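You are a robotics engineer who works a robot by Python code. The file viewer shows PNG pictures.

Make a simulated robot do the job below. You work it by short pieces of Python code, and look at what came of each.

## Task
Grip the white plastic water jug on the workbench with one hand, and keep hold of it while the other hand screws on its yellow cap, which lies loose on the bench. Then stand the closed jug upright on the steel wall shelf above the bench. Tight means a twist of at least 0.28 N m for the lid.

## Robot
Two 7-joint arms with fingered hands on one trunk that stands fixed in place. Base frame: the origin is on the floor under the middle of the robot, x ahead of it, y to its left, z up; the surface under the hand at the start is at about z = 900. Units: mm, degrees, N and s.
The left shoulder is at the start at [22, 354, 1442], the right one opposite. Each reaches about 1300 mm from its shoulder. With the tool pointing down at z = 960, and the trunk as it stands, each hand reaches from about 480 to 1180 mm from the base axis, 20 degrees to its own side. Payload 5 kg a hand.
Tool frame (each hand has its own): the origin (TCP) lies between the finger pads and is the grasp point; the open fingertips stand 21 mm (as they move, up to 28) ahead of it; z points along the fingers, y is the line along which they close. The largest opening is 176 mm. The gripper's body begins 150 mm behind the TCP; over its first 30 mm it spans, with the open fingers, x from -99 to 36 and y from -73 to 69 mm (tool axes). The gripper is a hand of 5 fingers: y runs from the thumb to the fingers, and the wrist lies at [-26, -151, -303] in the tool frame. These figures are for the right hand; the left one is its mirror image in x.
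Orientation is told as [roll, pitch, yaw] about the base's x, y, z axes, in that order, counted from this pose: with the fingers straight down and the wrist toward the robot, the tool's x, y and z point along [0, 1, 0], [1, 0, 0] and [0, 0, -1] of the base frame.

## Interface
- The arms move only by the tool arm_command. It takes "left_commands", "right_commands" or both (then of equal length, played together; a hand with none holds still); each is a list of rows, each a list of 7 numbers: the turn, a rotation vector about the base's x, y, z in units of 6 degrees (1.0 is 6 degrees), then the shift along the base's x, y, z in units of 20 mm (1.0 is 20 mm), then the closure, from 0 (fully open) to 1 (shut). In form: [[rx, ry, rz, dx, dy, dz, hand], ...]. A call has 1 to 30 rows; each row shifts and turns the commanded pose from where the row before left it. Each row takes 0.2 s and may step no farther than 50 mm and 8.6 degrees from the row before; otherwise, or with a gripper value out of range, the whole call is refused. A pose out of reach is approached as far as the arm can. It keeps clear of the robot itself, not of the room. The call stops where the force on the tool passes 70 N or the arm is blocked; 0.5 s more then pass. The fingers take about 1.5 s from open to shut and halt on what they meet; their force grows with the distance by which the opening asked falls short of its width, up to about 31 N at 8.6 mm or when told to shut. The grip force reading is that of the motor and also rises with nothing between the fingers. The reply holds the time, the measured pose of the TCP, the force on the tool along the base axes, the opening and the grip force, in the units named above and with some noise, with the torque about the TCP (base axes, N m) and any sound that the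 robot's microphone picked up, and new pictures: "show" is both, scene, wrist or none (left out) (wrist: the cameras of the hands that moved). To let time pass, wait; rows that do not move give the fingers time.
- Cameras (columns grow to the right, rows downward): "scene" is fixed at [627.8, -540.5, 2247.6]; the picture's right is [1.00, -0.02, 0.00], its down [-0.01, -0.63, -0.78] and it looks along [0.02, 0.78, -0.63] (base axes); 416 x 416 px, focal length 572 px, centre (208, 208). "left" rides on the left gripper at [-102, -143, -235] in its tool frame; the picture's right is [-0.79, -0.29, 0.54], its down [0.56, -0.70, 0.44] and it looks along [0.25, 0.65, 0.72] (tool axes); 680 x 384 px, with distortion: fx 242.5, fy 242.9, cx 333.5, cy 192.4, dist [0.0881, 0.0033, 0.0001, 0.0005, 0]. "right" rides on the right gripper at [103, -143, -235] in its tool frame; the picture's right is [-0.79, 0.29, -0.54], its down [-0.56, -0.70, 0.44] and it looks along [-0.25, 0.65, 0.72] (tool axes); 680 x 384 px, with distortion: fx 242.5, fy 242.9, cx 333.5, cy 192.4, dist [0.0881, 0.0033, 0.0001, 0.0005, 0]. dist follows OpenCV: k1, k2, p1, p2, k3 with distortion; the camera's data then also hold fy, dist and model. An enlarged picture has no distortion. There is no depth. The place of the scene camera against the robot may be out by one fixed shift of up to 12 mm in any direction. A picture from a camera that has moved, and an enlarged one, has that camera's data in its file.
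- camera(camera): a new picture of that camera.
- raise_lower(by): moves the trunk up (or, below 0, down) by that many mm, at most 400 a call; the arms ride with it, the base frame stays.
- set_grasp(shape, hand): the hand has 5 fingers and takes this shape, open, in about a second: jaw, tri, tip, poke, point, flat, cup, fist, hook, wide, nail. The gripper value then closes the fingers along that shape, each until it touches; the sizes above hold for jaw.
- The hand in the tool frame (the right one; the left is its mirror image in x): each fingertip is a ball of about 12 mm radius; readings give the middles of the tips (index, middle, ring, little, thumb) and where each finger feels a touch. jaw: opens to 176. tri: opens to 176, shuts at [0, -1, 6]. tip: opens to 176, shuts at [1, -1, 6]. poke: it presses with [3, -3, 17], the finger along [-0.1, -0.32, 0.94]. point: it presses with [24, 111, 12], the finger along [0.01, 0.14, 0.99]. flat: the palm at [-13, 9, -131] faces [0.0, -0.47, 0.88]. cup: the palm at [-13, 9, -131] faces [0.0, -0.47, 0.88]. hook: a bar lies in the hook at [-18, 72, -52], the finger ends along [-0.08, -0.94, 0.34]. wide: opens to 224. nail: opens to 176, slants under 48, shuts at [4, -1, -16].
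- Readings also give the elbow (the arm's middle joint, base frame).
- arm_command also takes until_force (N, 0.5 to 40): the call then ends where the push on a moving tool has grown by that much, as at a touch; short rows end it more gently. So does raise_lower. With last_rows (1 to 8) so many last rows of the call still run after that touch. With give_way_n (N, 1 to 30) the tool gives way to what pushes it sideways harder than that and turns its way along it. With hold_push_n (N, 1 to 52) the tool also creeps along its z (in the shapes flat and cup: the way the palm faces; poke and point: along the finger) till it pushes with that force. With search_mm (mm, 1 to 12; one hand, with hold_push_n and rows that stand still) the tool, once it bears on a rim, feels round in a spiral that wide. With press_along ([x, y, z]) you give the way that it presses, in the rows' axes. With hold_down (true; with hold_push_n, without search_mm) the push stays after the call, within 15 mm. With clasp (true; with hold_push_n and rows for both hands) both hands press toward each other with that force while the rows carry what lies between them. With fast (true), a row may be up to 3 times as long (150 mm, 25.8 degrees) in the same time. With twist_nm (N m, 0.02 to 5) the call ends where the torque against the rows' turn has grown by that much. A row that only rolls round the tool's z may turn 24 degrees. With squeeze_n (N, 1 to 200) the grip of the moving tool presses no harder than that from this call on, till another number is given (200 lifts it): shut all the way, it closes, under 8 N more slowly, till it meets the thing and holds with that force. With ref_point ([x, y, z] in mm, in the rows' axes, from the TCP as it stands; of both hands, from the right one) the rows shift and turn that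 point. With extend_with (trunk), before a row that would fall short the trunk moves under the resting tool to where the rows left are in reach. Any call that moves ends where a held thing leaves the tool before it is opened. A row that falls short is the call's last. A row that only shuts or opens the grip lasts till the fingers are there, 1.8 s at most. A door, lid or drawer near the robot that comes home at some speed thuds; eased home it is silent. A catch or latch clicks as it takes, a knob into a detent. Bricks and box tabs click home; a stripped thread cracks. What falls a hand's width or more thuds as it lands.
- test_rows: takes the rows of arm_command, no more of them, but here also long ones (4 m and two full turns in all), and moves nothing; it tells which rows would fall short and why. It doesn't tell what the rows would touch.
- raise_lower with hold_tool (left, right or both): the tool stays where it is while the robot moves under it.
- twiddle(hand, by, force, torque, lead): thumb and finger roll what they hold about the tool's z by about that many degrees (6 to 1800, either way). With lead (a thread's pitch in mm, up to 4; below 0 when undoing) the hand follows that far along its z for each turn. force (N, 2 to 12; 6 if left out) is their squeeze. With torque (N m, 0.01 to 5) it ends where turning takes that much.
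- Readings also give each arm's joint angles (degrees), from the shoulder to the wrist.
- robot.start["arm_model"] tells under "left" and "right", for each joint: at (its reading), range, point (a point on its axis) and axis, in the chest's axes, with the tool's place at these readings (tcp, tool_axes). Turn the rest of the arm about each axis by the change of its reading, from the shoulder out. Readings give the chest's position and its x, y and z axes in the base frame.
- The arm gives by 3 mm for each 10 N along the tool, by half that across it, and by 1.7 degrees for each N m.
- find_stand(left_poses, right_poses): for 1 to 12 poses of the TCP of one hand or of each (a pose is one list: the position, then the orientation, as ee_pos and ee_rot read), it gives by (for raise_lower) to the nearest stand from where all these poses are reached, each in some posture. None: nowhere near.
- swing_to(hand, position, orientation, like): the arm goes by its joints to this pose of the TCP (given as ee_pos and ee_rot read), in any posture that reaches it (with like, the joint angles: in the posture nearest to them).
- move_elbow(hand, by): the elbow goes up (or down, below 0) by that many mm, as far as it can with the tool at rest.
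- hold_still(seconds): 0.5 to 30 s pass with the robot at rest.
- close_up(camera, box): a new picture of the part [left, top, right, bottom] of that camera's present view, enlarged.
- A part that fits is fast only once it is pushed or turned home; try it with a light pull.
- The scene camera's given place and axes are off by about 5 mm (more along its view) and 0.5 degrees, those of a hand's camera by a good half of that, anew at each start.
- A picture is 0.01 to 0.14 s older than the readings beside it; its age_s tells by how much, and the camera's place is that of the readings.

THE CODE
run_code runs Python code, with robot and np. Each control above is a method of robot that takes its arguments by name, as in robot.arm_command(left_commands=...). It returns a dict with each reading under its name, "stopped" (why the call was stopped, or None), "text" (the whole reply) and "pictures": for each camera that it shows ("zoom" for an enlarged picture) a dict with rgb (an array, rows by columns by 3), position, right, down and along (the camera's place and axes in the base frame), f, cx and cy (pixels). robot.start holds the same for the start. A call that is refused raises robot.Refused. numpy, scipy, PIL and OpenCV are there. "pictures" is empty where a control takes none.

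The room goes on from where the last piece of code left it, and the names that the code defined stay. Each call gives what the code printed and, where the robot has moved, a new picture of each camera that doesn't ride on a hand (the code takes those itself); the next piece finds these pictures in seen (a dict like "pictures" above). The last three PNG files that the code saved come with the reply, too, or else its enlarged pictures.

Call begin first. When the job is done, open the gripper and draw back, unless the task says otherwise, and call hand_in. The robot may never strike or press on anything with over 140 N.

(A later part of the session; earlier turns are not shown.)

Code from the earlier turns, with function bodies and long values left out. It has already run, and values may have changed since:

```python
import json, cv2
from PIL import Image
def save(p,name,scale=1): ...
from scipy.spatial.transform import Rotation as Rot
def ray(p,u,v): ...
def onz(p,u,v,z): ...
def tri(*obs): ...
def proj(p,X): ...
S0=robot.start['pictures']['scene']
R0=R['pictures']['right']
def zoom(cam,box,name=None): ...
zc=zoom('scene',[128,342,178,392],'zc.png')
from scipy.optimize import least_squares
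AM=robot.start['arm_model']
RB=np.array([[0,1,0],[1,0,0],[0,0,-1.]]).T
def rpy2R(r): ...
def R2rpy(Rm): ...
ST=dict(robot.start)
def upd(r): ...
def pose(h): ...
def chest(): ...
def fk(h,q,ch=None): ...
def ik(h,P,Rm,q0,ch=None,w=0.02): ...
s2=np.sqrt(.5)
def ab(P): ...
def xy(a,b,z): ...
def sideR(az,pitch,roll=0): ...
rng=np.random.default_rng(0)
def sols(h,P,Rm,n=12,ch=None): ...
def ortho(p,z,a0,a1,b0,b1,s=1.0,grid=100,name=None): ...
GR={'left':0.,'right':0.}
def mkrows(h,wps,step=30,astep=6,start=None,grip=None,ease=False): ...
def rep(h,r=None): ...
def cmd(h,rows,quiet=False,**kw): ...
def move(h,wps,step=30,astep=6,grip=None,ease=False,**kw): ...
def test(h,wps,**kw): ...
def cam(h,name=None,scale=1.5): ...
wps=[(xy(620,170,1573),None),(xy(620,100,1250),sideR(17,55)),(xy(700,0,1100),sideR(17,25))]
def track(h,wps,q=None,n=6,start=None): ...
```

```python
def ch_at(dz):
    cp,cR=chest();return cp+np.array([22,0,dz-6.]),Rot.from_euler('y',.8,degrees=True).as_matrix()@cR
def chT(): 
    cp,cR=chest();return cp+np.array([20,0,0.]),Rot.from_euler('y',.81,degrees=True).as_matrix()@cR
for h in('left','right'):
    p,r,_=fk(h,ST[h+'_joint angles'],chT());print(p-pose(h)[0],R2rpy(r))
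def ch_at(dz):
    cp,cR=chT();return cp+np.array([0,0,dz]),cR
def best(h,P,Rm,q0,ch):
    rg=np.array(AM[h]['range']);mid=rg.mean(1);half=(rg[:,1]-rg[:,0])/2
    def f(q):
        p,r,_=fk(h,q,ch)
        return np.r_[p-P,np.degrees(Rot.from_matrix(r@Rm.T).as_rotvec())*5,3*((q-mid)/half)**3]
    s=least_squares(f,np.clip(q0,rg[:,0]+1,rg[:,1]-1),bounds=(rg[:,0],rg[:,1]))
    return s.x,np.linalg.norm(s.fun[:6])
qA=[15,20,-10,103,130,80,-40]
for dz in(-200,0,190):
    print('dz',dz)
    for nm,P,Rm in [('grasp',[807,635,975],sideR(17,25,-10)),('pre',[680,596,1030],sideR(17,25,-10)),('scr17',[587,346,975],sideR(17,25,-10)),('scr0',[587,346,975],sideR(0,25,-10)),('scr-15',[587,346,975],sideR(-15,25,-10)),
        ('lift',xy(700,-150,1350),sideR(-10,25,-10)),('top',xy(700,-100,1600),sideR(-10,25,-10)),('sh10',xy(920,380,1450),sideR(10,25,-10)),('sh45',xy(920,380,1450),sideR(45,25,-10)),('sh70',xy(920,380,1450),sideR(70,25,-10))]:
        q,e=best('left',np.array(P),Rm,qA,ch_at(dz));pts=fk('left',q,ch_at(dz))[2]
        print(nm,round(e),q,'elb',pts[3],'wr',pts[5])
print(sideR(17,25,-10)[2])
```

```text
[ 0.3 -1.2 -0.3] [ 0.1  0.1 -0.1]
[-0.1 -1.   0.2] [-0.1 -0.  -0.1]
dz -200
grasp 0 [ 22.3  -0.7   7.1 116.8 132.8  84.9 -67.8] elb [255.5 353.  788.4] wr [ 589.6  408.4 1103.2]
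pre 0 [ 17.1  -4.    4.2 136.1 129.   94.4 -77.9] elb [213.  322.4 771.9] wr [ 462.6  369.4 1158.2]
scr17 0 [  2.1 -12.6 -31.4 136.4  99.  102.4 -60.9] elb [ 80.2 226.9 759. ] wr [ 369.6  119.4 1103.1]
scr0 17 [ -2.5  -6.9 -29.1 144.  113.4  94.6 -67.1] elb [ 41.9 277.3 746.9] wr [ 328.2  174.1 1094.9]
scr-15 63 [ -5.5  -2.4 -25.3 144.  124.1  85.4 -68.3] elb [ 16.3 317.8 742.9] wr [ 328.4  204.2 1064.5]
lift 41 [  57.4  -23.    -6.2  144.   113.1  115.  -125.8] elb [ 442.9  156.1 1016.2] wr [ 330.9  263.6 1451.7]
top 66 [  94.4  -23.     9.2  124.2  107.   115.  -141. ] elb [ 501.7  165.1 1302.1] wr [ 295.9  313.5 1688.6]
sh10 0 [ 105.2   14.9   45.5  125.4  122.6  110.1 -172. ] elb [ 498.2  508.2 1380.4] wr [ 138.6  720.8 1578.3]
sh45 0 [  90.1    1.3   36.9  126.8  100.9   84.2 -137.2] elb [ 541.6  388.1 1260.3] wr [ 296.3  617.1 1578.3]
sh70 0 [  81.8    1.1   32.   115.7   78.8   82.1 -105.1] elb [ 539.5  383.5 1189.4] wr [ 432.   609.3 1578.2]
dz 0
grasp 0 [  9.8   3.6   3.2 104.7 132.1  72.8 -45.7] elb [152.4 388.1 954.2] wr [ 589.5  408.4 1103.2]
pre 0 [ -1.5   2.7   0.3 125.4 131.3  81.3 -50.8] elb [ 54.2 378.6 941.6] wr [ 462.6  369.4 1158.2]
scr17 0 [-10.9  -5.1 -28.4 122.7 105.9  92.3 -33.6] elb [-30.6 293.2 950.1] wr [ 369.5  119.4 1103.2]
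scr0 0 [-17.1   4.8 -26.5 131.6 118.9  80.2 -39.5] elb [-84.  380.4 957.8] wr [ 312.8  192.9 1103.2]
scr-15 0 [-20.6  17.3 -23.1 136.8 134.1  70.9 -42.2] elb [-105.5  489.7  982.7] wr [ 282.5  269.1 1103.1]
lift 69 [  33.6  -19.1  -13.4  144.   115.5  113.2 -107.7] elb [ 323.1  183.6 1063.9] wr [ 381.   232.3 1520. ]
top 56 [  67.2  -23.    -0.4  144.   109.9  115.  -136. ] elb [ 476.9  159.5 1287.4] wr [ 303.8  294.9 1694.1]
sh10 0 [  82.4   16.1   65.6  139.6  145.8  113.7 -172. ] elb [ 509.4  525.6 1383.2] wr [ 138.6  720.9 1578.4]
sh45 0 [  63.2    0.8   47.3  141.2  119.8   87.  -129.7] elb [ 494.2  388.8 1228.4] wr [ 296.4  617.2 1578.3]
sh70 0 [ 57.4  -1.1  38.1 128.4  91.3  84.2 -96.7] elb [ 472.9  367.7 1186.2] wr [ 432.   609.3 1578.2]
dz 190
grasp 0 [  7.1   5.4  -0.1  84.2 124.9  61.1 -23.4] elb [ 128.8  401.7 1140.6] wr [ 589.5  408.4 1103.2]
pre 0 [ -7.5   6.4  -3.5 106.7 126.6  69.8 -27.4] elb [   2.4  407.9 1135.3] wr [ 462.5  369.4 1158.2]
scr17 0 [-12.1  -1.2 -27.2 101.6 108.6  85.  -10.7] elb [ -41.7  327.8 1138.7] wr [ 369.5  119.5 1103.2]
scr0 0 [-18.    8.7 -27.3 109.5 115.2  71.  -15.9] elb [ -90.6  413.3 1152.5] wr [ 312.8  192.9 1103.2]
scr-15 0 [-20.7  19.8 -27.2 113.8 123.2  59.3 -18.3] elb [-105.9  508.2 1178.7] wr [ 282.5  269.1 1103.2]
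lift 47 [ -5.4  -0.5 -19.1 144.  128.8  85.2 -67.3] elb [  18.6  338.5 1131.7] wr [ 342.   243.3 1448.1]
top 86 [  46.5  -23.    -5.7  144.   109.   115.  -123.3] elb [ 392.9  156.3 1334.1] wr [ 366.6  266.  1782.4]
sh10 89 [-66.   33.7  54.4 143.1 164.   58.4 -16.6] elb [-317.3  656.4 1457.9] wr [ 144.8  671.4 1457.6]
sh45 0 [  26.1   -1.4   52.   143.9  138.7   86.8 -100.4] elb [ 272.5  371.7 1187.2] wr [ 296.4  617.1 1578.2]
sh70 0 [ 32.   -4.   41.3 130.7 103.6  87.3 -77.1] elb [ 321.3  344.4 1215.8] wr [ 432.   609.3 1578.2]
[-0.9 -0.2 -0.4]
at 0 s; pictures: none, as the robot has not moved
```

```python
def boxd(X,lo,hi):
    d=np.maximum(np.maximum(np.array(lo)-X,X-np.array(hi)),0);return np.linalg.norm(d,axis=-1)
HS=np.array([[11,100,6,14],[-19,100,7,14],[-48,101,0,14],[-75,98,-32,14],[0,-102,4,14],[0,-98,-45,20],[0,-80,-95,25],[5,-55,-150,35],
 [15,110,-50,20],[-30,110,-55,22],[-80,100,-75,22],[15,75,-115,28],[-30,75,-115,30],[-75,60,-125,28],[5,10,-170,40],[-60,10,-170,42],[0,-50,-205,42],[-55,-50,-205,45],[-26,-105,-255,50],[-26,-151,-303,62],[103,-143,-235,45],[50,-143,-250,35]],float)
def spheres(h,q,ch=None):
    P,Rm,pts=fk(h,q,ch or chT());H=HS.copy()
    if h=='left':H[:,0]*=-1
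    out=[np.c_[H[:,:3]@Rm.T+P,H[:,3]]]
    t=np.linspace(0,1,6)[:,None]
    out.append(np.c_[pts[3]+(pts[5]-pts[3])*t,np.linspace(85,60,6)])
    out.append(np.c_[pts[1]+(pts[3]-pts[1])*t[2:],np.full(4,85)])
    return np.vstack(out),P,Rm
ENV={'shelf':([795,-520,1330],[1110,495,1378]),'items':([850,-470,1370],[1110,260,1480]),'wall':([1100,-3000,0],[1500,3000,3000]),'bench':([440,-1100,0],[1110,500,900]),'deg':([970,-10,900],[1090,250,1200])}
def clear(h,q,ch=None,other=None):
    S,P,Rm=spheres(h,q,ch);X=ab(S[:,:3]);d={k:(boxd(X,*v)-S[:,3]).min() for k,v in ENV.items()}
    cp=(ch or chT())[0]
    d['body']=(boxd(S[:-4,:3],[-250,-170,0],[150,170,cp[2]+450])-S[:-4,3]).min()
    if other is not None: d['other']=(np.linalg.norm(S[:,None,:3]-other[None,:,:3],axis=-1)-S[:,None,3]-other[None,:,3]).min()
    return d
def pathinfo(h,qs,n=10,other=None,pr=True):
    m={}
    for qa,qb in zip(qs[:-1],qs[1:]):
        for t in np.linspace(0,1,n+1):
            q=np.array(qa)*(1-t)+np.array(qb)*t;d=clear(h,q,other=other)
            for k in d:m[k]=min(m.get(k,1e9),d[k])
            if pr: P,Rm,_=fk(h,q,chT());print(round(t,2),P,ab(P)[:2],Rm[:,2],{k:round(v) for k,v in d.items() if v<200})
    return m
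qL0=np.array(ST['left_joint angles']);SR=spheres('right',ST['right_joint angles'])[0]
PL1=xy(690,230,1100);RL1=sideR(25,25,0)
qL1,e=best('left',PL1,RL1,qA,chT());print(qL1,e,fk('left',qL1,chT())[2][3])
qm,e=best('left',xy(640,250,1573),rpy2R([0,0,0]),qL0,chT());print(qm,e)
pathinfo('left',[qm,qL1],other=SR)
qB=qL1+np.array([0,0,0,0,-180,-2*qL1[5],180]);print(qB)
pathinfo('left',[qm,qB],other=SR)
```

```text
[-48.3   6.6   0.7 144.  105.1  72.7 -21. ] 77.66363177868001 [-311.5  412.7 1092.3]
[ 71.7 122.7 -13.5 121.4 125.4 -94.6  19.4] 0.01516551156780985
0.0 [ 275.8  629.3 1573. ] [640. 250.] [ 0.  0. -1.] {'shelf': 187, 'items': 126}
0.1 [ 416.3  546.  1531.1] [680.5  91.7] [ 0.1 -0.1 -1. ] {'shelf': 147, 'items': 84}
0.2 [ 511.9  439.9 1480.3] [673.  -50.9] [ 0.1 -0.3 -0.9] {'shelf': 114, 'items': 71}
0.3 [ 566.7  336.2 1442. ] [ 638.5 -162.9] [ 0.1 -0.6 -0.8] {'shelf': 68, 'items': 82, 'other': 179}
0.4 [ 597.2  260.9 1424.6] [ 606.7 -237.8] [ 0.2 -0.8 -0.6] {'shelf': 26, 'items': 65, 'other': 123}
0.5 [ 620.8  233.6 1419.2] [ 604.1 -273.8] [ 0.3 -0.9 -0.3] {'shelf': 36, 'items': 75, 'other': 123}
0.6 [ 643.   263.  1403.3] [ 640.6 -268.7] [ 0.4 -0.9 -0. ] {'shelf': 0, 'items': 43, 'bench': 153, 'other': 193}
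0.7 [ 651.   343.4 1354.4] [ 703.1 -217.5] [ 0.7 -0.7  0.2] {'shelf': -22, 'items': 16, 'bench': 83, 'deg': 194}
0.8 [ 618.   455.2 1265. ] [ 758.9 -115.1] [ 0.9 -0.3  0.2] {'shelf': 8, 'items': 51, 'bench': 79, 'deg': 107}
0.9 [ 517.4  569.3 1151.3] [768.4  36.7] [1.  0.1 0. ] {'shelf': 131, 'items': 177, 'bench': 132, 'deg': 116, 'body': 181}
1.0 [ 340.3  653.5 1050.6] [702.7 221.5] [ 0.8  0.5 -0.3] {'bench': 81, 'body': 143}
[-48.3   6.6   0.7 144.  -74.9 -72.7 159. ]
0.0 [ 275.8  629.3 1573. ] [640. 250.] [ 0.  0. -1.] {'shelf': 187, 'items': 126}
0.1 [ 405.6  657.9 1509.7] [752.  178.4] [-0.  0. -1.] {'shelf': 110, 'items': 9, 'wall': 200}
0.2 [ 523.2  660.8 1427.5] [837.2  97.3] [ 0.   0.1 -1. ] {'shelf': 34, 'items': -18, 'wall': 120}
0.3 [ 617.5  641.  1334.4] [889.9  16.6] [ 0.1  0.  -1. ] {'shelf': -18, 'items': -30, 'wall': 76, 'deg': 126}
0.4 [ 680.1  607.8 1241.3] [910.6 -51.1] [ 0.3 -0.1 -1. ] {'shelf': -35, 'items': -42, 'wall': 63, 'deg': 39}
0.5 [ 707.   575.4 1158.4] [906.8 -93.1] [ 0.4 -0.1 -0.9] {'shelf': -41, 'items': 12, 'wall': 74, 'deg': -14}
0.6 [ 697.9  557.8 1092.1] [888.  -99.1] [ 0.6 -0.2 -0.8] {'shelf': 47, 'items': 100, 'wall': 100, 'bench': 153, 'deg': -15}
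0.7 [ 653.3  563.2 1044.7] [860.2 -63.7] [ 0.8 -0.1 -0.7] {'shelf': 113, 'items': 177, 'wall': 134, 'bench': 83, 'deg': 10}
0.8 [ 574.2  589.5 1018.4] [822.8  10.9] [ 0.9  0.  -0.5] {'shelf': 174, 'wall': 185, 'bench': 65, 'deg': 55}
0.9 [ 465.2  625.2 1018.3] [771.  113.1] [ 0.9  0.3 -0.4] {'bench': 54, 'deg': 127, 'body': 181}
1.0 [ 340.2  653.3 1050.7] [702.6 221.4] [ 0.8  0.5 -0.3] {'bench': 82, 'body': 143}
at 0 s; pictures: none, as the robot has not moved
```

```python
for sh in('tip','tri'):
    r=upd(robot.set_grasp(shape=sh,hand='right'));print(sh,r['right_fingertips'],r['right_grip_width'])
    for g in(0.55,0.74):
        r=cmd('right',[[0,0,0,0,0,0,g]]*2,quiet=True);print(g,r['right_fingertips'],r['right_grip_width'],r['right_gripper_force'])
        cam('right',f'{sh}.png')
wps=[([560,130,1300],rpy2R([0,0,25])),([540,300,1130],rpy2R([0,0,50])),([503,418,1050],rpy2R([0,0,55])),([503,418,918],None)]
test('right',wps)
print(r['text'])
```

```text
tip [[1.8, 100.3, 5.3], [-16.3, -6.0, -74.6], [-44.0, -13.5, -93.0], [-64.0, -16.4, -96.5], [0.4, -101.1, 3.6]] 168.7
0.55 [[-0.9, 51.2, 7.5], [-15.1, -6.8, -82.4], [-44.5, -12.3, -97.3], [-63.9, -14.3, -107.9], [0.8, -54.4, 5.1]] 76.1 0.2
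0.74 [[0.3, 34.4, 7.0], [-14.7, -6.4, -82.0], [-42.9, -12.2, -95.8], [-63.9, -14.3, -107.9], [0.3, -35.8, 5.1]] 43.2 0.0
tri [[13.4, 93.2, 7.9], [-17.4, 87.5, 7.3], [-42.9, -12.2, -95.8], [-63.9, -14.3, -107.9], [0.2, -99.2, 3.6]] 162.4
0.55 [[14.4, 52.3, 6.7], [-15.2, 52.4, 6.2], [-44.4, -13.5, -96.3], [-63.3, -13.9, -107.4], [-0.1, -52.7, 4.7]] 78.7 0.1
0.74 [[15.4, 34.3, 7.0], [-15.1, 34.8, 6.9], [-43.6, -11.4, -96.8], [-64.0, -14.6, -107.3], [0.1, -37.3, 5.2]] 45.6 0.1
6 every row is in reach
right fingertips at the last pose, as now bent (base frame): [[511.0, 455.0, 912.0], [536.0, 438.0, 912.0], [531.0, 383.0, 1016.0], [547.0, 368.0, 1027.0], [482.0, 387.0, 914.0]]
time: 10.9
left_ee_pos: [520.2, 754.9, 1573.1]
left_ee_rot: [0.0, 0.2, -0.1]
left_contact_force: [-0.6, -0.5, 0.7]
left_mean force: [0.0, 0.0, -0.08]
left_torque: [0.0, 0.03, -0.04]
left_grip_width: 175.8
left_gripper_force: 0.2
left_shape: jaw
left_fingertips: [[-10.2, 99.5, 6.0], [18.7, 99.5, 8.0], [47.9, 100.4, 0.8], [74.5, 97.6, -31.7], [-0.1, -100.9, 4.2]]
left_joint angles: [28.5, 107.7, 11.1, 97.2, 107.4, -88.7, 10.1]
left_elbow: [-21.4, 829.6, 1599.0]
right_ee_pos: [553.9, 79.6, 1578.0]
right_ee_rot: [-0.1, 0.1, -0.1]
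right_contact_force: [0.1, 0.0, -0.3]
right_mean force: [-0.13, -0.05, -0.15]
right_torque: [0.01, -0.02, -0.03]
right_grip_width: 45.6
right_gripper_force: 0.1
right_shape: tri
right_fingertips: [[15.4, 34.3, 7.0], [-15.1, 34.8, 6.9], [-43.6, -11.4, -96.8], [-64.0, -14.6, -107.3], [0.1, -37.3, 5.2]]
right_joint angles: [137.2, 9.6, -84.5, 95.5, -80.6, 96.2, -93.2]
right_elbow: [365.0, -400.1, 1809.6]
right joints allow a turn about the tool's z of: [70.0, -70.0]
trunk travel left (down, up): [-600.0, 201.0]
chest position: [22.5, 0.6, 1441.7]
chest axes: [[0.9997, 0.0, -0.0232], [0.0, 1.0, -0.0002], [0.0232, 0.0002, 0.9997]]
at 11 s; pictures: scene, tip.png, tri.png
```

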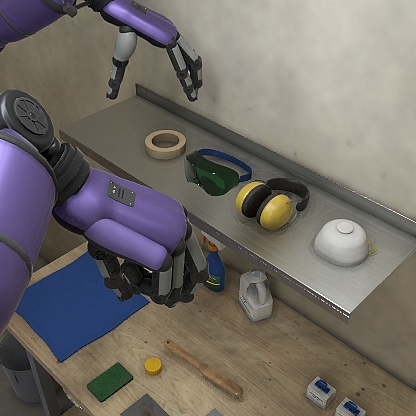

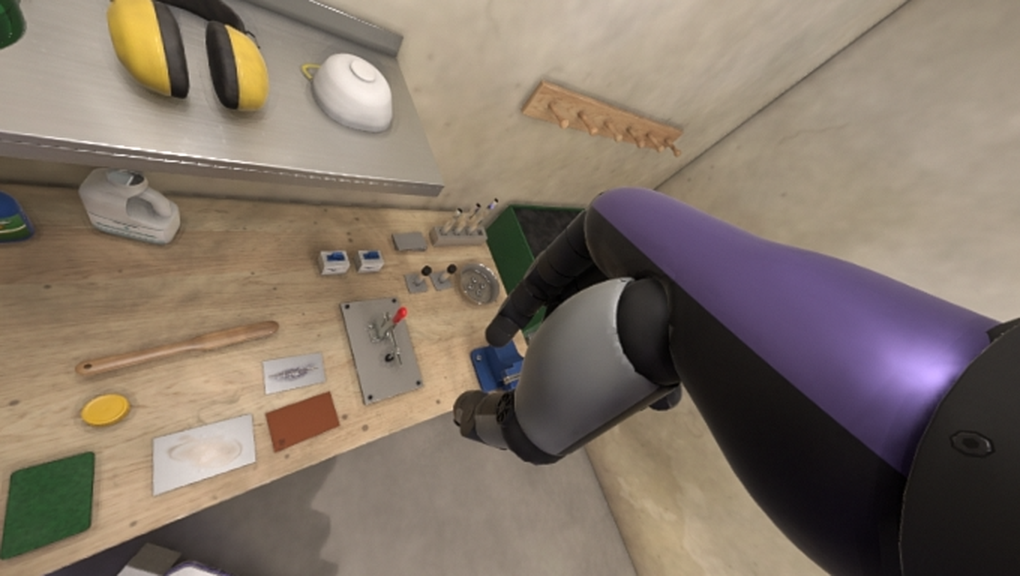

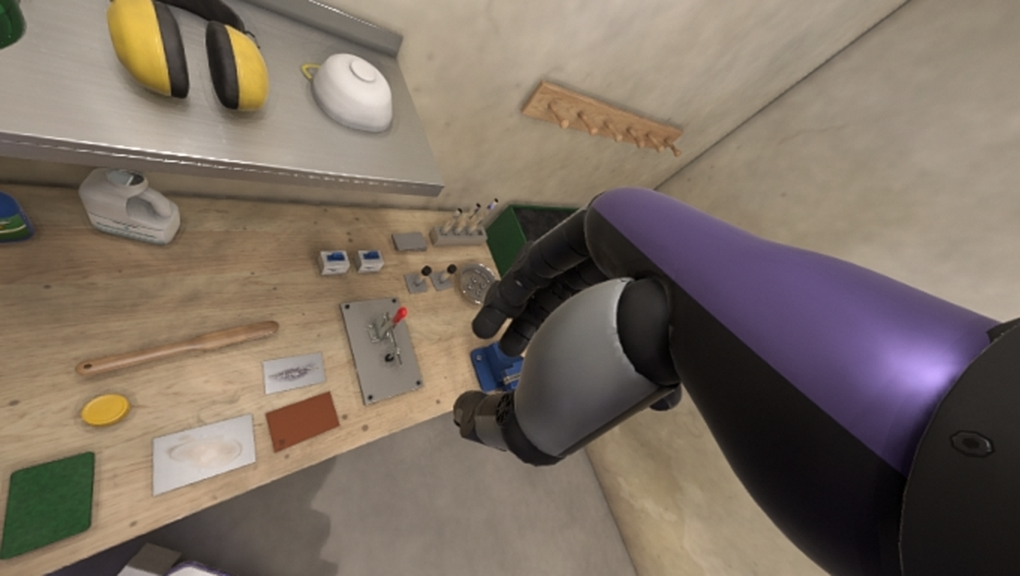

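```python
r=move('right',[([560,130,1300],rpy2R([0,0,25]))],grip=0.55);R1=cam('right','r1.png')
zj1=zoom('right',np.r_[proj(R1,[807,635,980])-60,proj(R1,[807,635,980])+60].clip(0,680),'zj1.png')
r=move('right',[([540,300,1130],rpy2R([0,0,50]))]);R2=cam('right','r2.png')
```

```text
right t 13.4 stop None pos [560.8, 129.0, 1300.8] ab [ 487.8 -305.3] rot [-0.3, 0.0, 25.2] F [1.2, 0.0, 0.0] T [-0.02, 0.11, 0.03] w 76.9 gf 0.1 
   q [118.1, 11.1, -93.9, 115.0, -102.8, 74.0, -95.9] elb [462.8, -414.6, 1673.3]
right t 16.2 stop None pos [537.9, 303.0, 1129.0] ab [ 594.6 -166.1] rot [0.3, -0.3, 49.9] F [-0.5, 0.7, 0.6] T [0.04, -0.03, 0.0] w 77.0 gf 0.0 
   q [95.6, -3.8, -95.4, 100.6, -119.8, 63.8, -116.0] elb [516.9, -284.9, 1485.4]
at 16 s; pictures: scene, r1.png, zj1.png, r2.png
```

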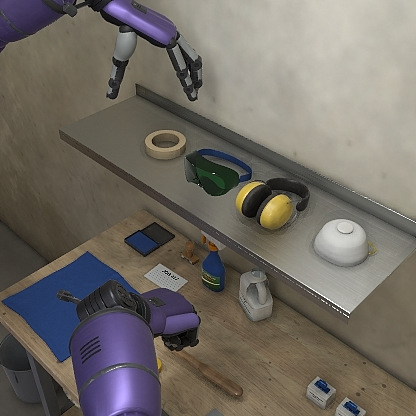

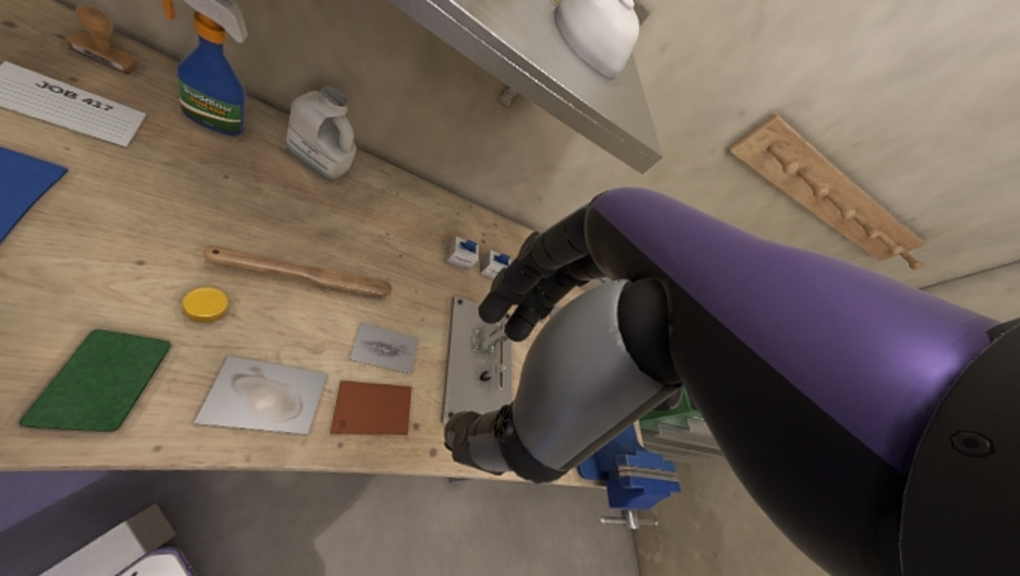

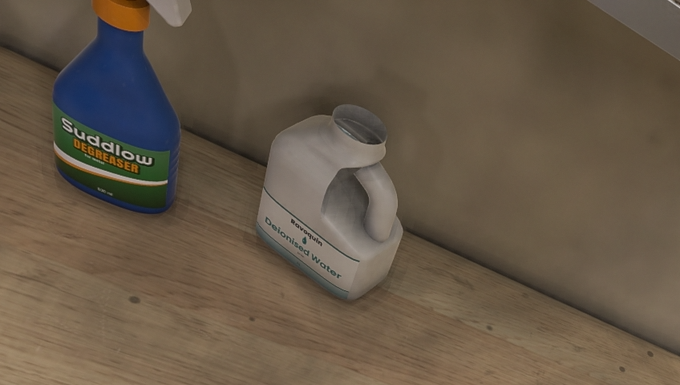

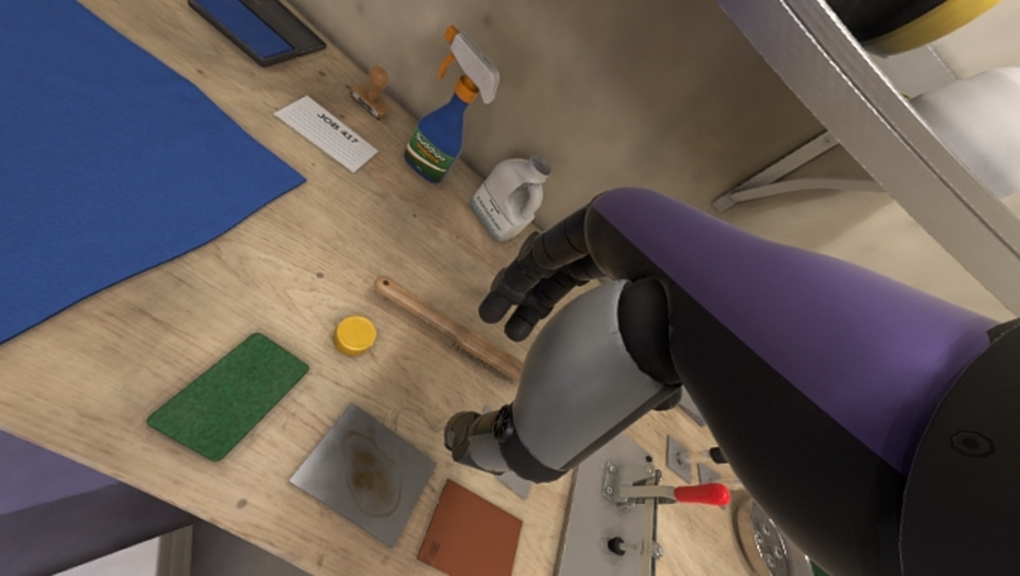

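```python
def zoomat(h,p,X,hw,name=None):
    u,v=proj(p,X);H,W=p['rgb'].shape[:2];asp=W/H
    l=np.clip(u-hw*asp,0,W-2*hw*asp);t=np.clip(v-hw,0,H-2*hw)
    return zoom(h,[l,t,l+2*hw*asp,t+2*hw],name)
zj2=zoomat('right',R2,[807,635,980],40,'zj2.png')
zc2=zoomat('right',R2,[508,418,915],32,'zc2.png')
r=move('right',[([508,418,1010],rpy2R([0,0,55]))]);R3=cam('right')
zc3=zoomat('right',R3,[508,418,915],36,'zc3.png')
zj3=zoomat('right',R3,[807,635,980],50)
def yellow(p):
    hsv=cv2.cvtColor(np.array(p['rgb']).astype(np.uint8),cv2.COLOR_RGB2HSV)
    m=((hsv[...,0]>15)&(hsv[...,0]<32)&(hsv[...,1]>165)&(hsv[...,2]>60)).astype(np.uint8)
    m=cv2.morphologyEx(m,cv2.MORPH_OPEN,np.ones((3,3)))
    cs,_=cv2.findContours(m,cv2.RETR_EXTERNAL,cv2.CHAIN_APPROX_NONE)
    return max(cs,key=cv2.contourArea)[:,0,:].astype(float)+.5
th=np.linspace(0,2*np.pi,90,endpoint=False);circ=np.c_[np.cos(th),np.sin(th),0*th]
dirs=np.c_[np.cos(th[::3]),np.sin(th[::3])]
def cylres(x,obs,z0=None):
    out=[]
    for p,c in obs:
        X=np.vstack([circ*x[3]+[x[0],x[1],x[2]],circ*x[3]+[x[0],x[1],x[2]+x[4]]])
        k=np.linalg.norm(X[0]-p['position'])/p['f']
        out.append(((proj(p,X)@dirs.T).max(0)-(c@dirs.T).max(0)-.5)*k)
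    return np.concatenate(out)
obs=[(p,yellow(p)) for p in(zc2,zc3)]
s=least_squares(cylres,[508,418,900,23,25],args=(obs,));print(s.x,np.abs(s.fun).max())
for o in obs+[(zc,yellow(zc))]:
    s=least_squares(lambda x:cylres([x[0],x[1],900,x[2],x[3]],[o]),[508,418,23,25]);print(s.x,np.abs(s.fun).max())
```

```text
right t 18.5 stop None pos [509.8, 415.8, 1011.2] ab [654.5 -66.5] rot [0.1, 0.0, 54.8] F [0.8, -0.3, 0.6] T [0.0, -0.01, 0.03] w 77.1 gf 0.2 
   q [77.4, -15.9, -93.6, 84.7, -132.1, 64.5, -126.9] elb [476.1, -182.6, 1335.2]
[508.  419.2 888.2  23.5  21.3] 0.8857344372006135
[504.7 415.4  22.7  21.3] 0.38421348038872066
[502.4 417.   22.8  20.2] 0.5100214609813271
[495.  412.1  23.2  20.5] 0.2940775225940597
at 19 s; pictures: scene, zj2.png, zc2.png, zc3.png
```

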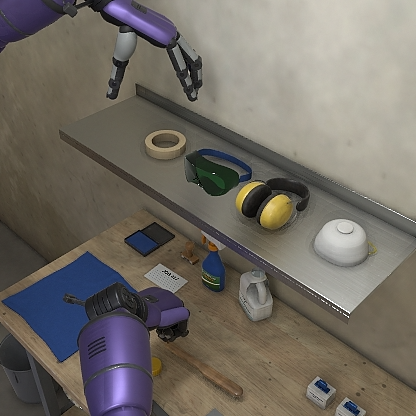

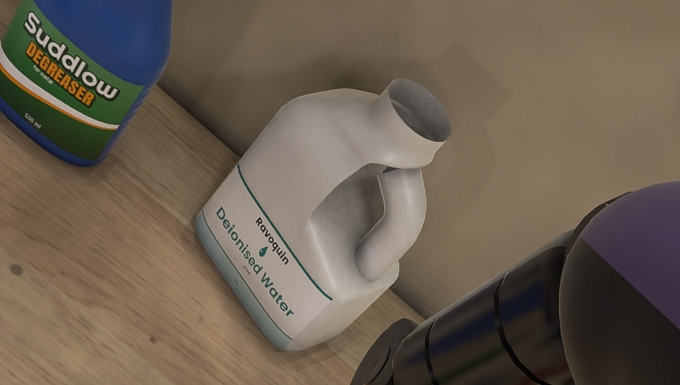

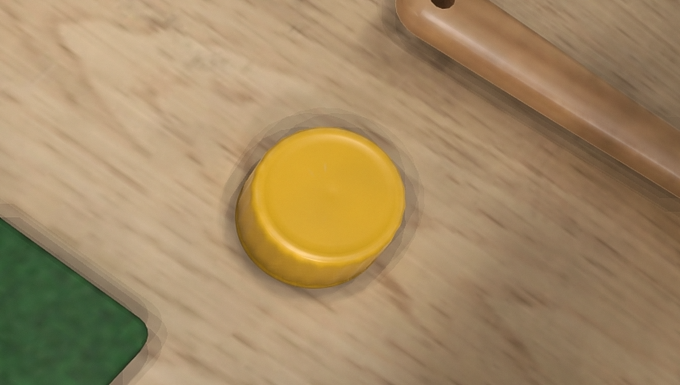

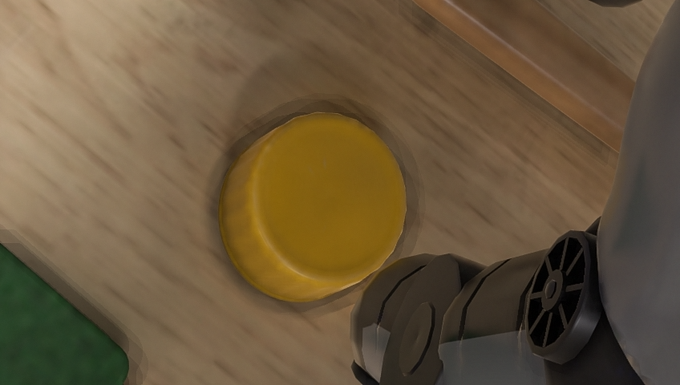

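```python
r=move('right',[([506,418,955],rpy2R([0,0,55]))],grip=0.61,step=15);print(r['right_fingertips'])
R4=cam('right','r4.png')
zc4=zoomat('right',R4,[506,418,910],50,'zc4.png')
print(tri((zc2,0,0),(zc3,0,0)))
im=[ortho(p,895,560,800,-200,60,2.0,50) for p in(R1,R2,R3,R4)]
Image.fromarray(np.vstack([np.hstack(im[:2]),np.hstack(im[2:])])).save('o.png')
```

```text
right t 19.9 stop None pos [504.0, 420.1, 955.7] ab [653.4 -59.3] rot [0.0, 0.0, 54.8] F [0.1, 0.4, -1.2] T [0.05, 0.0, -0.01] w 68.7 gf 0.0 
   q [70.1, -16.1, -93.9, 82.3, -138.4, 63.9, -128.9] elb [460.9, -180.2, 1280.7]
[[15.3, 46.9, 7.8], [-14.7, 45.7, 7.1], [-42.7, -12.8, -97.3], [-64.0, -14.6, -107.3], [0.0, -48.1, 5.1]]
(array([415.1, 461.1, 963. ]), [3.0, 3.0])
at 20 s; pictures: scene, r4.png, zc4.png, o.png
```

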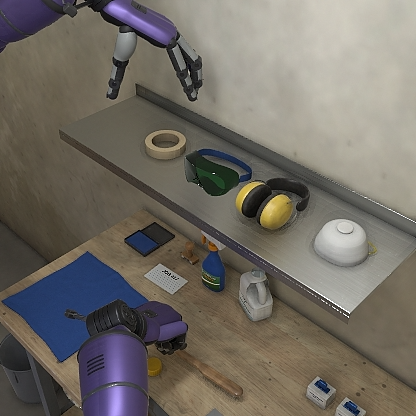

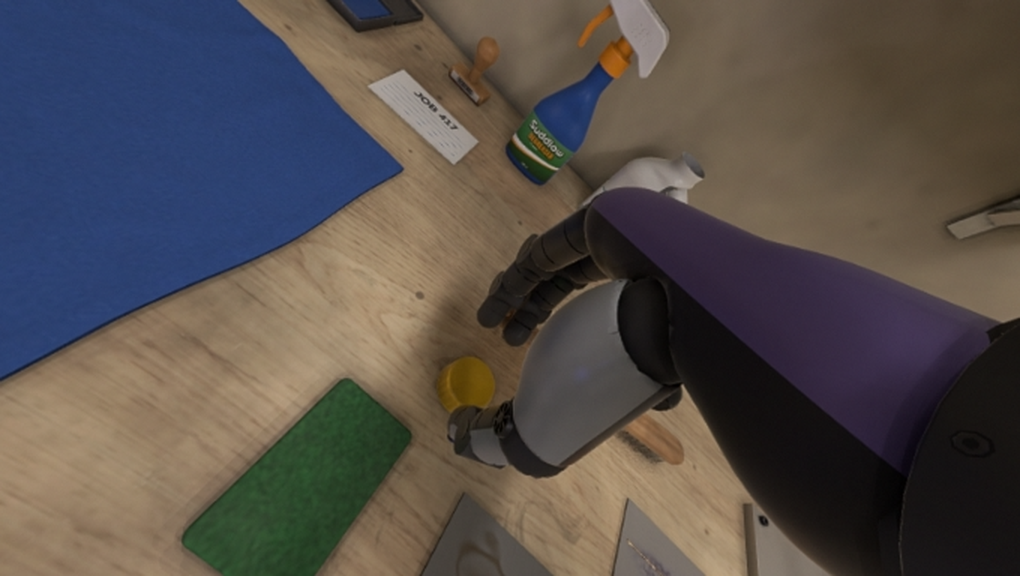

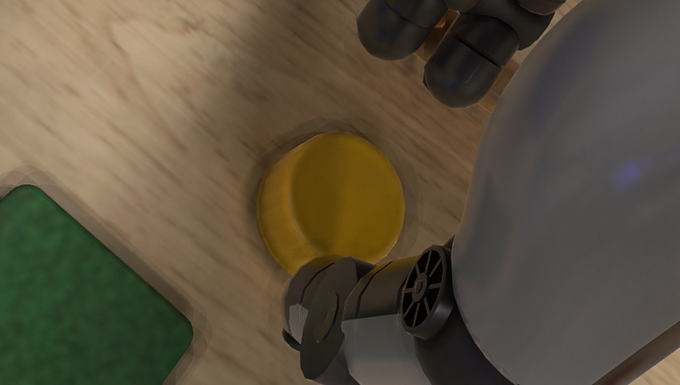

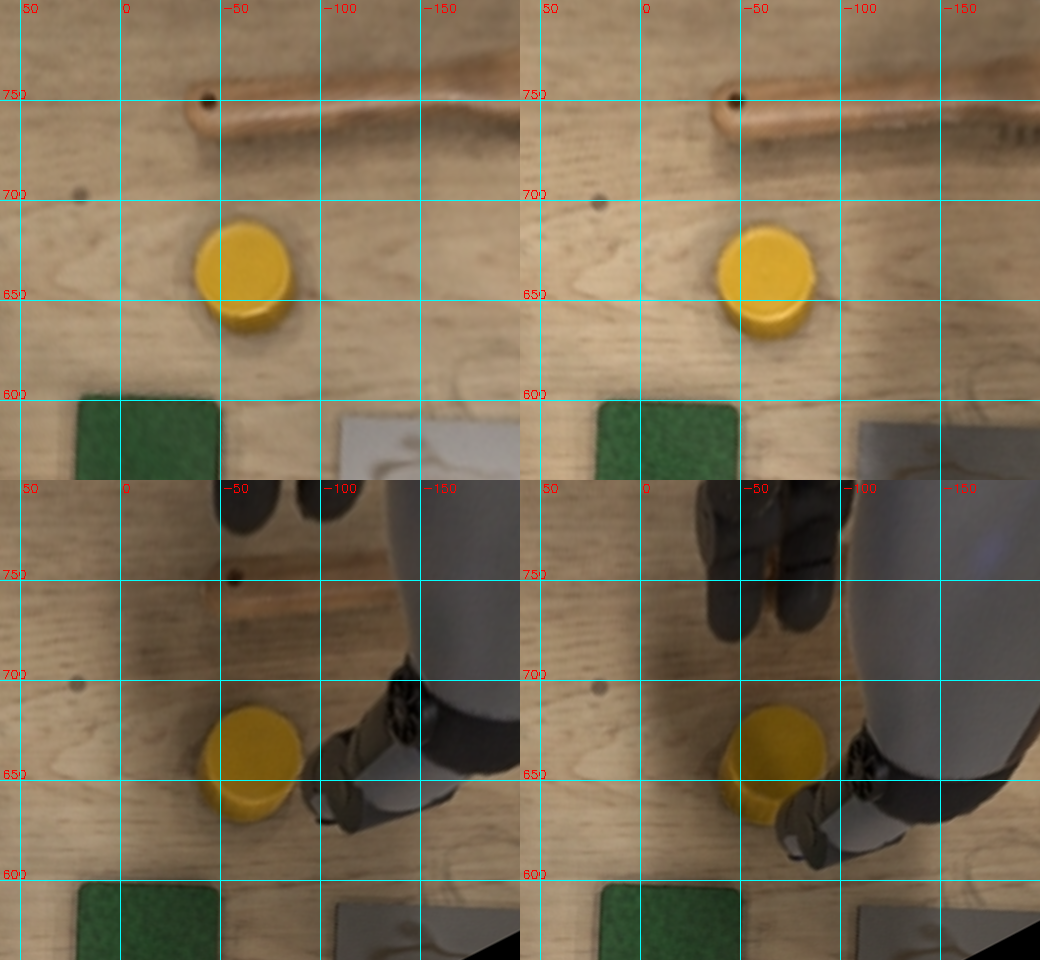

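```python
def still(h,n=3,t=0.5,pr=True):
    A=[]
    for i in range(n):
        r=upd(robot.hold_still(seconds=t));A.append(r[h+'_ee_pos']+r[h+'_ee_rot']+r[h+'_contact_force']+r[h+'_torque'])
    A=np.array(A)
    if pr: print(np.array2string(A,precision=2))
    m=A.mean(0);ST[h+'_ee_pos']=list(m[:3]);ST[h+'_ee_rot']=list(m[3:6]);return m
still('right',4)
r=move('right',[([505.5,416.5,930],rpy2R([0,0,55]))],step=8)
still('right',3)
r=move('right',[([505.5,416.5,908],rpy2R([0,0,55]))],step=2,until_force=3)
print(r['text'])
zc5=zoomat('right',cam('right'),[506,418,910],50,'zc5.png')
```

```text
[[503.8  420.2  955.5    0.1    0.    54.8   -0.3   -1.4    0.4    0.02  -0.01   0.  ]
 [503.9  420.3  955.6    0.1    0.    54.8    0.7   -0.1    0.2    0.02  -0.06  -0.01]
 [503.9  420.3  955.6    0.1    0.    54.8   -0.1    0.6    1.    -0.04   0.    -0.03]
 [503.8  420.3  955.5    0.1    0.    54.8    0.7   -0.5    0.1   -0.02  -0.02   0.  ]]
right t 23.2 stop None pos [505.7, 414.7, 929.9] ab [650.8 -64.3] rot [0.1, 0.0, 55.5] F [-0.1, -0.4, 0.7] T [0.01, -0.05, 0.02] w 68.7 gf 0.1 
   q [69.2, -15.5, -95.1, 81.9, -138.9, 62.2, -129.3] elb [459.6, -186.8, 1268.2]
[[505.5  414.8  930.     0.1    0.    55.5   -0.1    0.3    0.4    0.03  -0.03  -0.02]
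 [505.6  414.8  930.     0.1    0.    55.5   -0.1   -0.5    1.1    0.    -0.01   0.02]
 [505.6  414.8  930.1    0.1    0.    55.5   -0.3   -0.1    0.4    0.02   0.01  -0.04]]
right t 26.6 stop stopped in row 7 (right hand): the force on the tool changed by as much as was asked; the commanded pose now lies on the row's line, as far along as the tool got pos [506.9, 414.6, 923.0] ab [651.6 -65.3] rot [0.1, 0.0, 55.5] F [1.5, -0.8, 0.4] T [0.04, -0.03, -0.01] w 69.6 gf 0.0 
   q [68.9, -15.7, -95.7, 81.2, -139.2, 61.5, -129.3] elb [458.5, -183.2, 1267.7]
time: 26.6
left_ee_pos: [521.6, 755.5, 1572.5]
left_ee_rot: [0.0, 0.2, -0.1]
left_contact_force: [0.0, -0.3, -0.2]
left_torque: [0.02, -0.02, 0.01]
left_grip_width: 175.8
left_gripper_force: 0.0
left_shape: jaw
left_fingertips: [[-10.2, 99.5, 6.0], [18.7, 99.5, 8.0], [47.9, 100.4, 0.8], [74.5, 97.6, -31.7], [-0.1, -100.9, 4.2]]
left_joint angles: [28.2, 107.7, 11.2, 97.1, 107.4, -88.6, 10.1]
left_elbow: [-23.2, 825.1, 1597.1]
right_ee_pos: [506.9, 414.6, 923.0]
right_ee_rot: [0.1, 0.0, 55.5]
right_contact_force: [1.5, -0.8, 0.4]
right_torque: [0.04, -0.03, -0.01]
right_grip_width: 69.6
right_gripper_force: 0.0
right_shape: tri
right_fingertips: [[15.3, 46.9, 7.8], [-14.7, 47.3, 6.4], [-42.7, -12.8, -97.3], [-64.0, -14.6, -107.3], [0.2, -49.9, 4.6]]
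right_joint angles: [68.9, -15.7, -95.7, 81.2, -139.2, 61.5, -129.3]
right_elbow: [458.5, -183.2, 1267.7]
right joints allow a turn about the tool's z of: [20.0, -30.0]
trunk travel left (down, up): [-601.0, 200.0]
chest position: [22.6, -0.1, 1442.8]
chest axes: [[0.9997, 0.0, -0.0231], [0.0, 1.0, -0.0001], [0.0231, 0.0001, 0.9997]]
stopped in row 7 (right hand): the force on the tool changed by as much as was asked; the commanded pose now lies on the row's line, as far along as the tool got
at 27 s; pictures: scene, zc5.png
```

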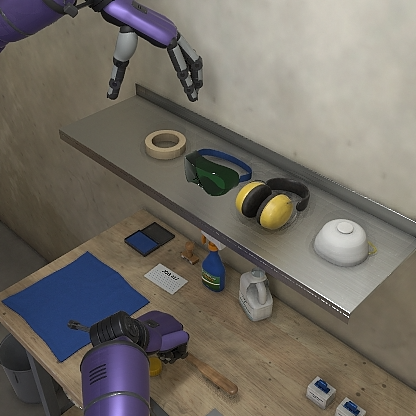

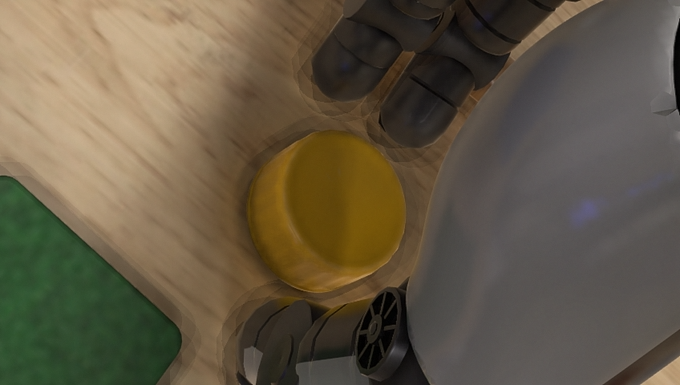

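```python
def draw(p,curves,name,scale=1.5):
    im=cv2.resize(np.array(p['rgb']).astype(np.uint8),None,fx=scale,fy=scale,interpolation=cv2.INTER_CUBIC)
    for X,col in curves:
        uv=(proj(p,np.atleast_2d(X))*scale-.5)
        if len(uv)==1: cv2.circle(im,tuple(np.round(uv[0]).astype(int)),2,col,-1)
        else: cv2.polylines(im,[np.round(uv*16).astype(np.int32)],True,col,1,cv2.LINE_AA,4)
    Image.fromarray(im).save(name)
def ball(p,c,r):
    d=c-p['position'];d/=np.linalg.norm(d);e=np.cross(d,[0,0.3,1]);e/=np.linalg.norm(e);f=np.cross(d,e)
    return c+r*(circ[:,:1]*e+circ[:,1:2]*f)
def tips(h): P,Rm=pose(h);return np.array(ST[h+'_fingertips'])@Rm.T+P
o=(zc5,yellow(zc5));s=least_squares(lambda x:cylres([x[0],x[1],900.5,x[2],x[3]],[o]),[508,418,23,25]);print(s.x,np.abs(s.fun).max())
P,Rm=pose('right');print('cap in tool',(np.r_[s.x[:2],900.5]-P)@Rm)
draw(zc5,[(ball(zc5,t,12),(0,255,0)) for t in tips('right')]+[(circ*s.x[2]+[s.x[0],s.x[1],900.5+k*s.x[3]],(255,0,0)) for k in(0,1)],'d.png')
```

```text
[499.4 414.5  22.5  20.5] 0.7511244126152082
cap in tool [ 6.1 -4.3 22.5]
at 27 s; pictures: d.png
```

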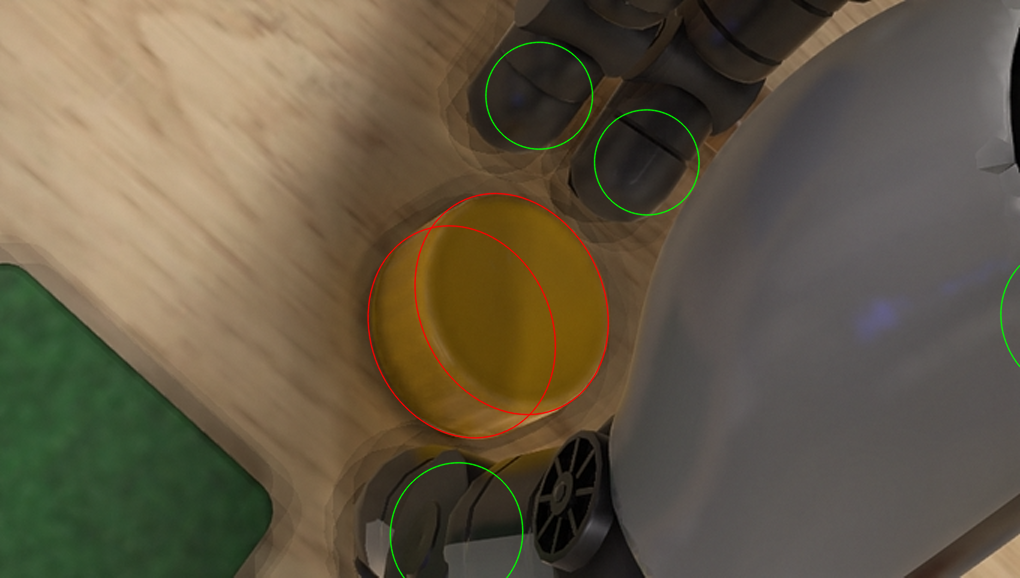

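```python
def rel(h,d=(0,0,0),rv=(0,0,0),n=1,grip=None,**kw):
    g=GR[h] if grip is None else grip
    return cmd(h,[[*map(float,np.array(rv)/n/6),*map(float,np.array(d)/n/20),float(g)]]*n,**kw)
def touch(r,h): print([l for l in r['text'].split('\n') if l.startswith(h) and ('touch' in l or 'tips' in l or 'allow' in l or 'mean' in l) or 'sound' in l or 'heard' in l])
r=rel('right',[-2.8,-0.3,-1],n=2)
r=rel('right',grip=0.69,n=1)
r=rel('right',grip=1,n=3,squeeze_n=12);touch(r,'right')
zc6=zoomat('right',cam('right'),[505,416,910],50,'zc6.png')
```

```text
right t 27.5 stop None pos [504.1, 413.9, 921.3] ab [649.1 -63.8] rot [-0.1, 0.1, 55.0] F [0.1, -1.9, 3.3] T [-0.09, 0.0, -0.05] w 69.8 gf 0.1 
   q [65.9, -15.6, -93.1, 81.6, -142.0, 64.0, -131.0] elb [450.0, -185.6, 1244.5]
right t 28.4 stop None pos [503.5, 415.3, 921.5] ab [649.7 -62.4] rot [-0.2, 0.2, 55.1] F [0.4, 0.5, 1.4] T [-0.02, 0.02, -0.02] w 55.9 gf 19.9 
   q [65.9, -15.7, -93.2, 81.4, -141.8, 64.2, -131.0] elb [447.1, -182.3, 1245.0]
right t 29.9 stop None pos [503.9, 415.6, 921.2] ab [650.2 -62.4] rot [-0.2, -0.1, 54.9] F [0.2, 0.1, 0.9] T [-0.06, 0.03, -0.01] w 45.3 gf 11.5 
   q [65.9, -15.6, -93.3, 81.5, -142.1, 64.0, -130.8] elb [448.0, -180.8, 1244.9]
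['right_mean force: [-0.17, 0.05, 0.93]', 'right_fingertips: [[15.2, 33.2, 6.5], [-14.6, 32.7, 6.1], [-42.5, -9.6, -112.5], [-63.2, -11.2, -123.3], [1.3, -32.0, 3.5]]', 'right_touch: [[9.2, 23.0, 5.4], [-10.3, 24.0, 5.3], -, -, [1.7, -23.4, 5.5]]', "right joints allow a turn about the tool's z of: [20.0, -30.0]"]
at 30 s; pictures: scene, zc6.png
```

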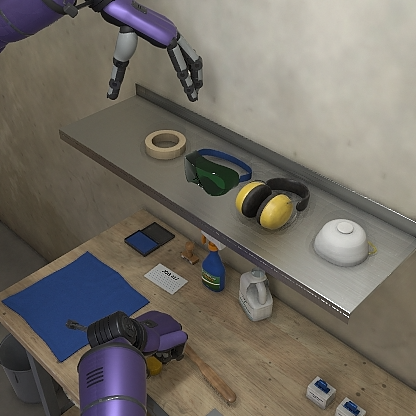

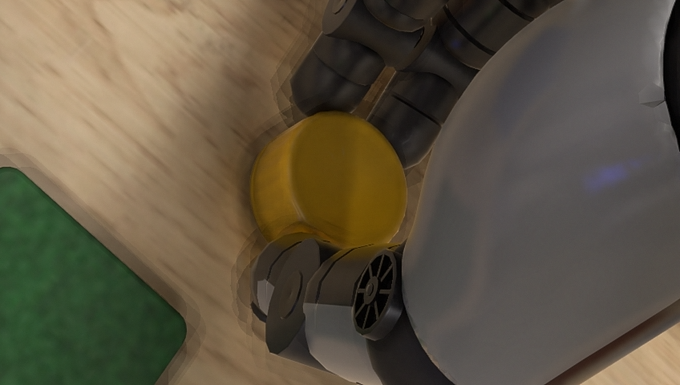

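```python
r=rel('right',[0,0,20],n=3)
r=rel('right',[0,0,80],n=4);touch(r,'right')
R7=cam('right');P,Rm=pose('right')
zc7=zoomat('right',R7,P+Rm@[0,0,10],50,'zc7.png')
def capfit(p,P,Rm,zb=20.7):
    c=yellow(p)
    pt={k:v for k,v in p.items()};pt['position']=(p['position']-P)@Rm
    for k in('right','down','along'):pt[k]=np.array(p[k])@Rm
    return pt,c
pt7,c7=capfit(zc7,P,Rm)
draw(zc7,[((circ*23.3+[0,1,zz])@Rm.T+P,(255,0,0)) for zz in(20.7,-1)],'d.png')
print(pt7['position'],zc7['f'],zc7['cx'],zc7['cy'],zc6['f'],zc6['cx'],zc6['cy'])
```

```text
right t 31.0 stop None pos [503.4, 414.0, 938.5] ab [648.7 -63.2] rot [-0.2, -0.2, 54.9] F [-0.3, -0.2, -0.5] T [-0.01, 0.0, 0.01] w 45.2 gf 12.0 
   q [67.1, -15.5, -92.5, 82.8, -141.1, 65.2, -130.5] elb [453.9, -187.3, 1254.5]
right t 32.3 stop None pos [506.1, 413.6, 1019.3] ab [650.3 -65.4] rot [-0.3, -0.2, 54.9] F [0.4, 0.3, 0.4] T [-0.06, 0.06, 0.02] w 45.2 gf 12.3 
   q [71.6, -15.9, -87.7, 85.7, -136.9, 70.3, -131.4] elb [468.6, -178.9, 1292.6]
['right_fingertips: [[15.2, 33.2, 6.5], [-14.6, 32.7, 6.1], [-44.0, -8.9, -112.8], [-65.2, -8.5, -124.3], [1.3, -32.0, 3.5]]', 'right_touch: [[9.8, 22.9, 5.5], [-11.1, 24.1, 5.3], -, -, [0.0, -21.0, 3.3]]', "right joints allow a turn about the tool's z of: [20.0, -30.0]"]
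[ 104.1 -141.4 -235.8] 942.8 373.9 -20.1 942.4 366.4 -12.4
at 32 s; pictures: scene, zc7.png, d.png
```

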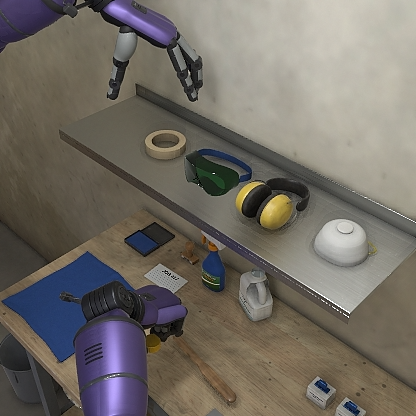

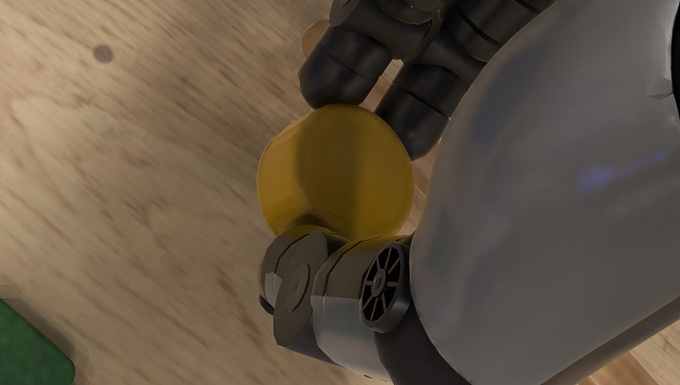

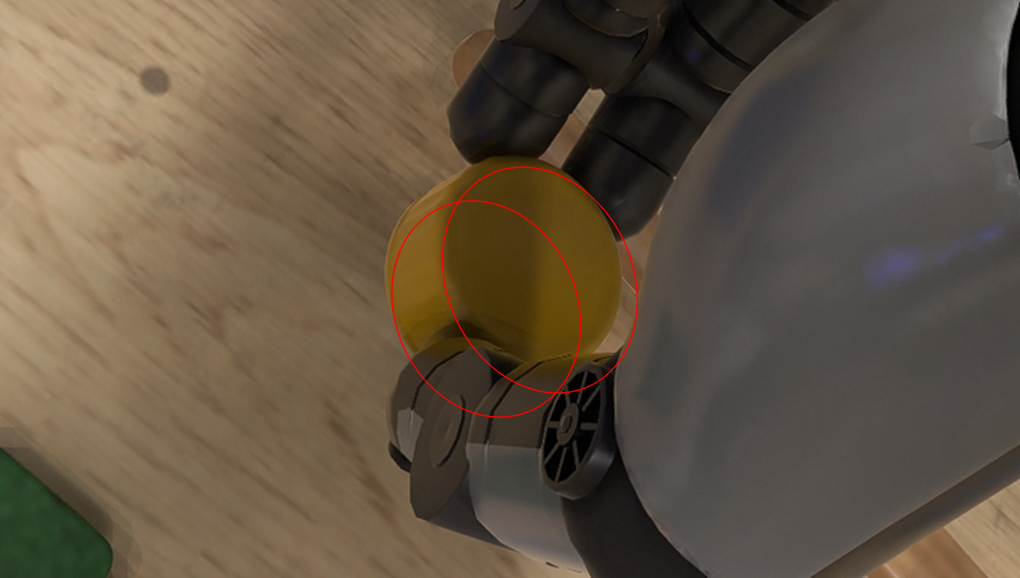

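```python
S=cam('scene');P,Rm=pose('right')
zs7=zoomat('scene',S,P+[-5,0,-10],35,'zs7.png')
im=np.array(zc7['rgb']).astype(float);im=(255*(im/255)**.6).astype(np.uint8)
Image.fromarray(im[60:300,200:480]).resize((1120,960),Image.LANCZOS).save('e7.png')
im=np.array(zc5['rgb']).astype(float);im=(255*(im/255)**.6).astype(np.uint8)
Image.fromarray(im[80:320,190:470]).resize((1120,960),Image.LANCZOS).save('e5.png')
```

```text
at 32 s; pictures: zs7.png, e7.png, e5.png
```

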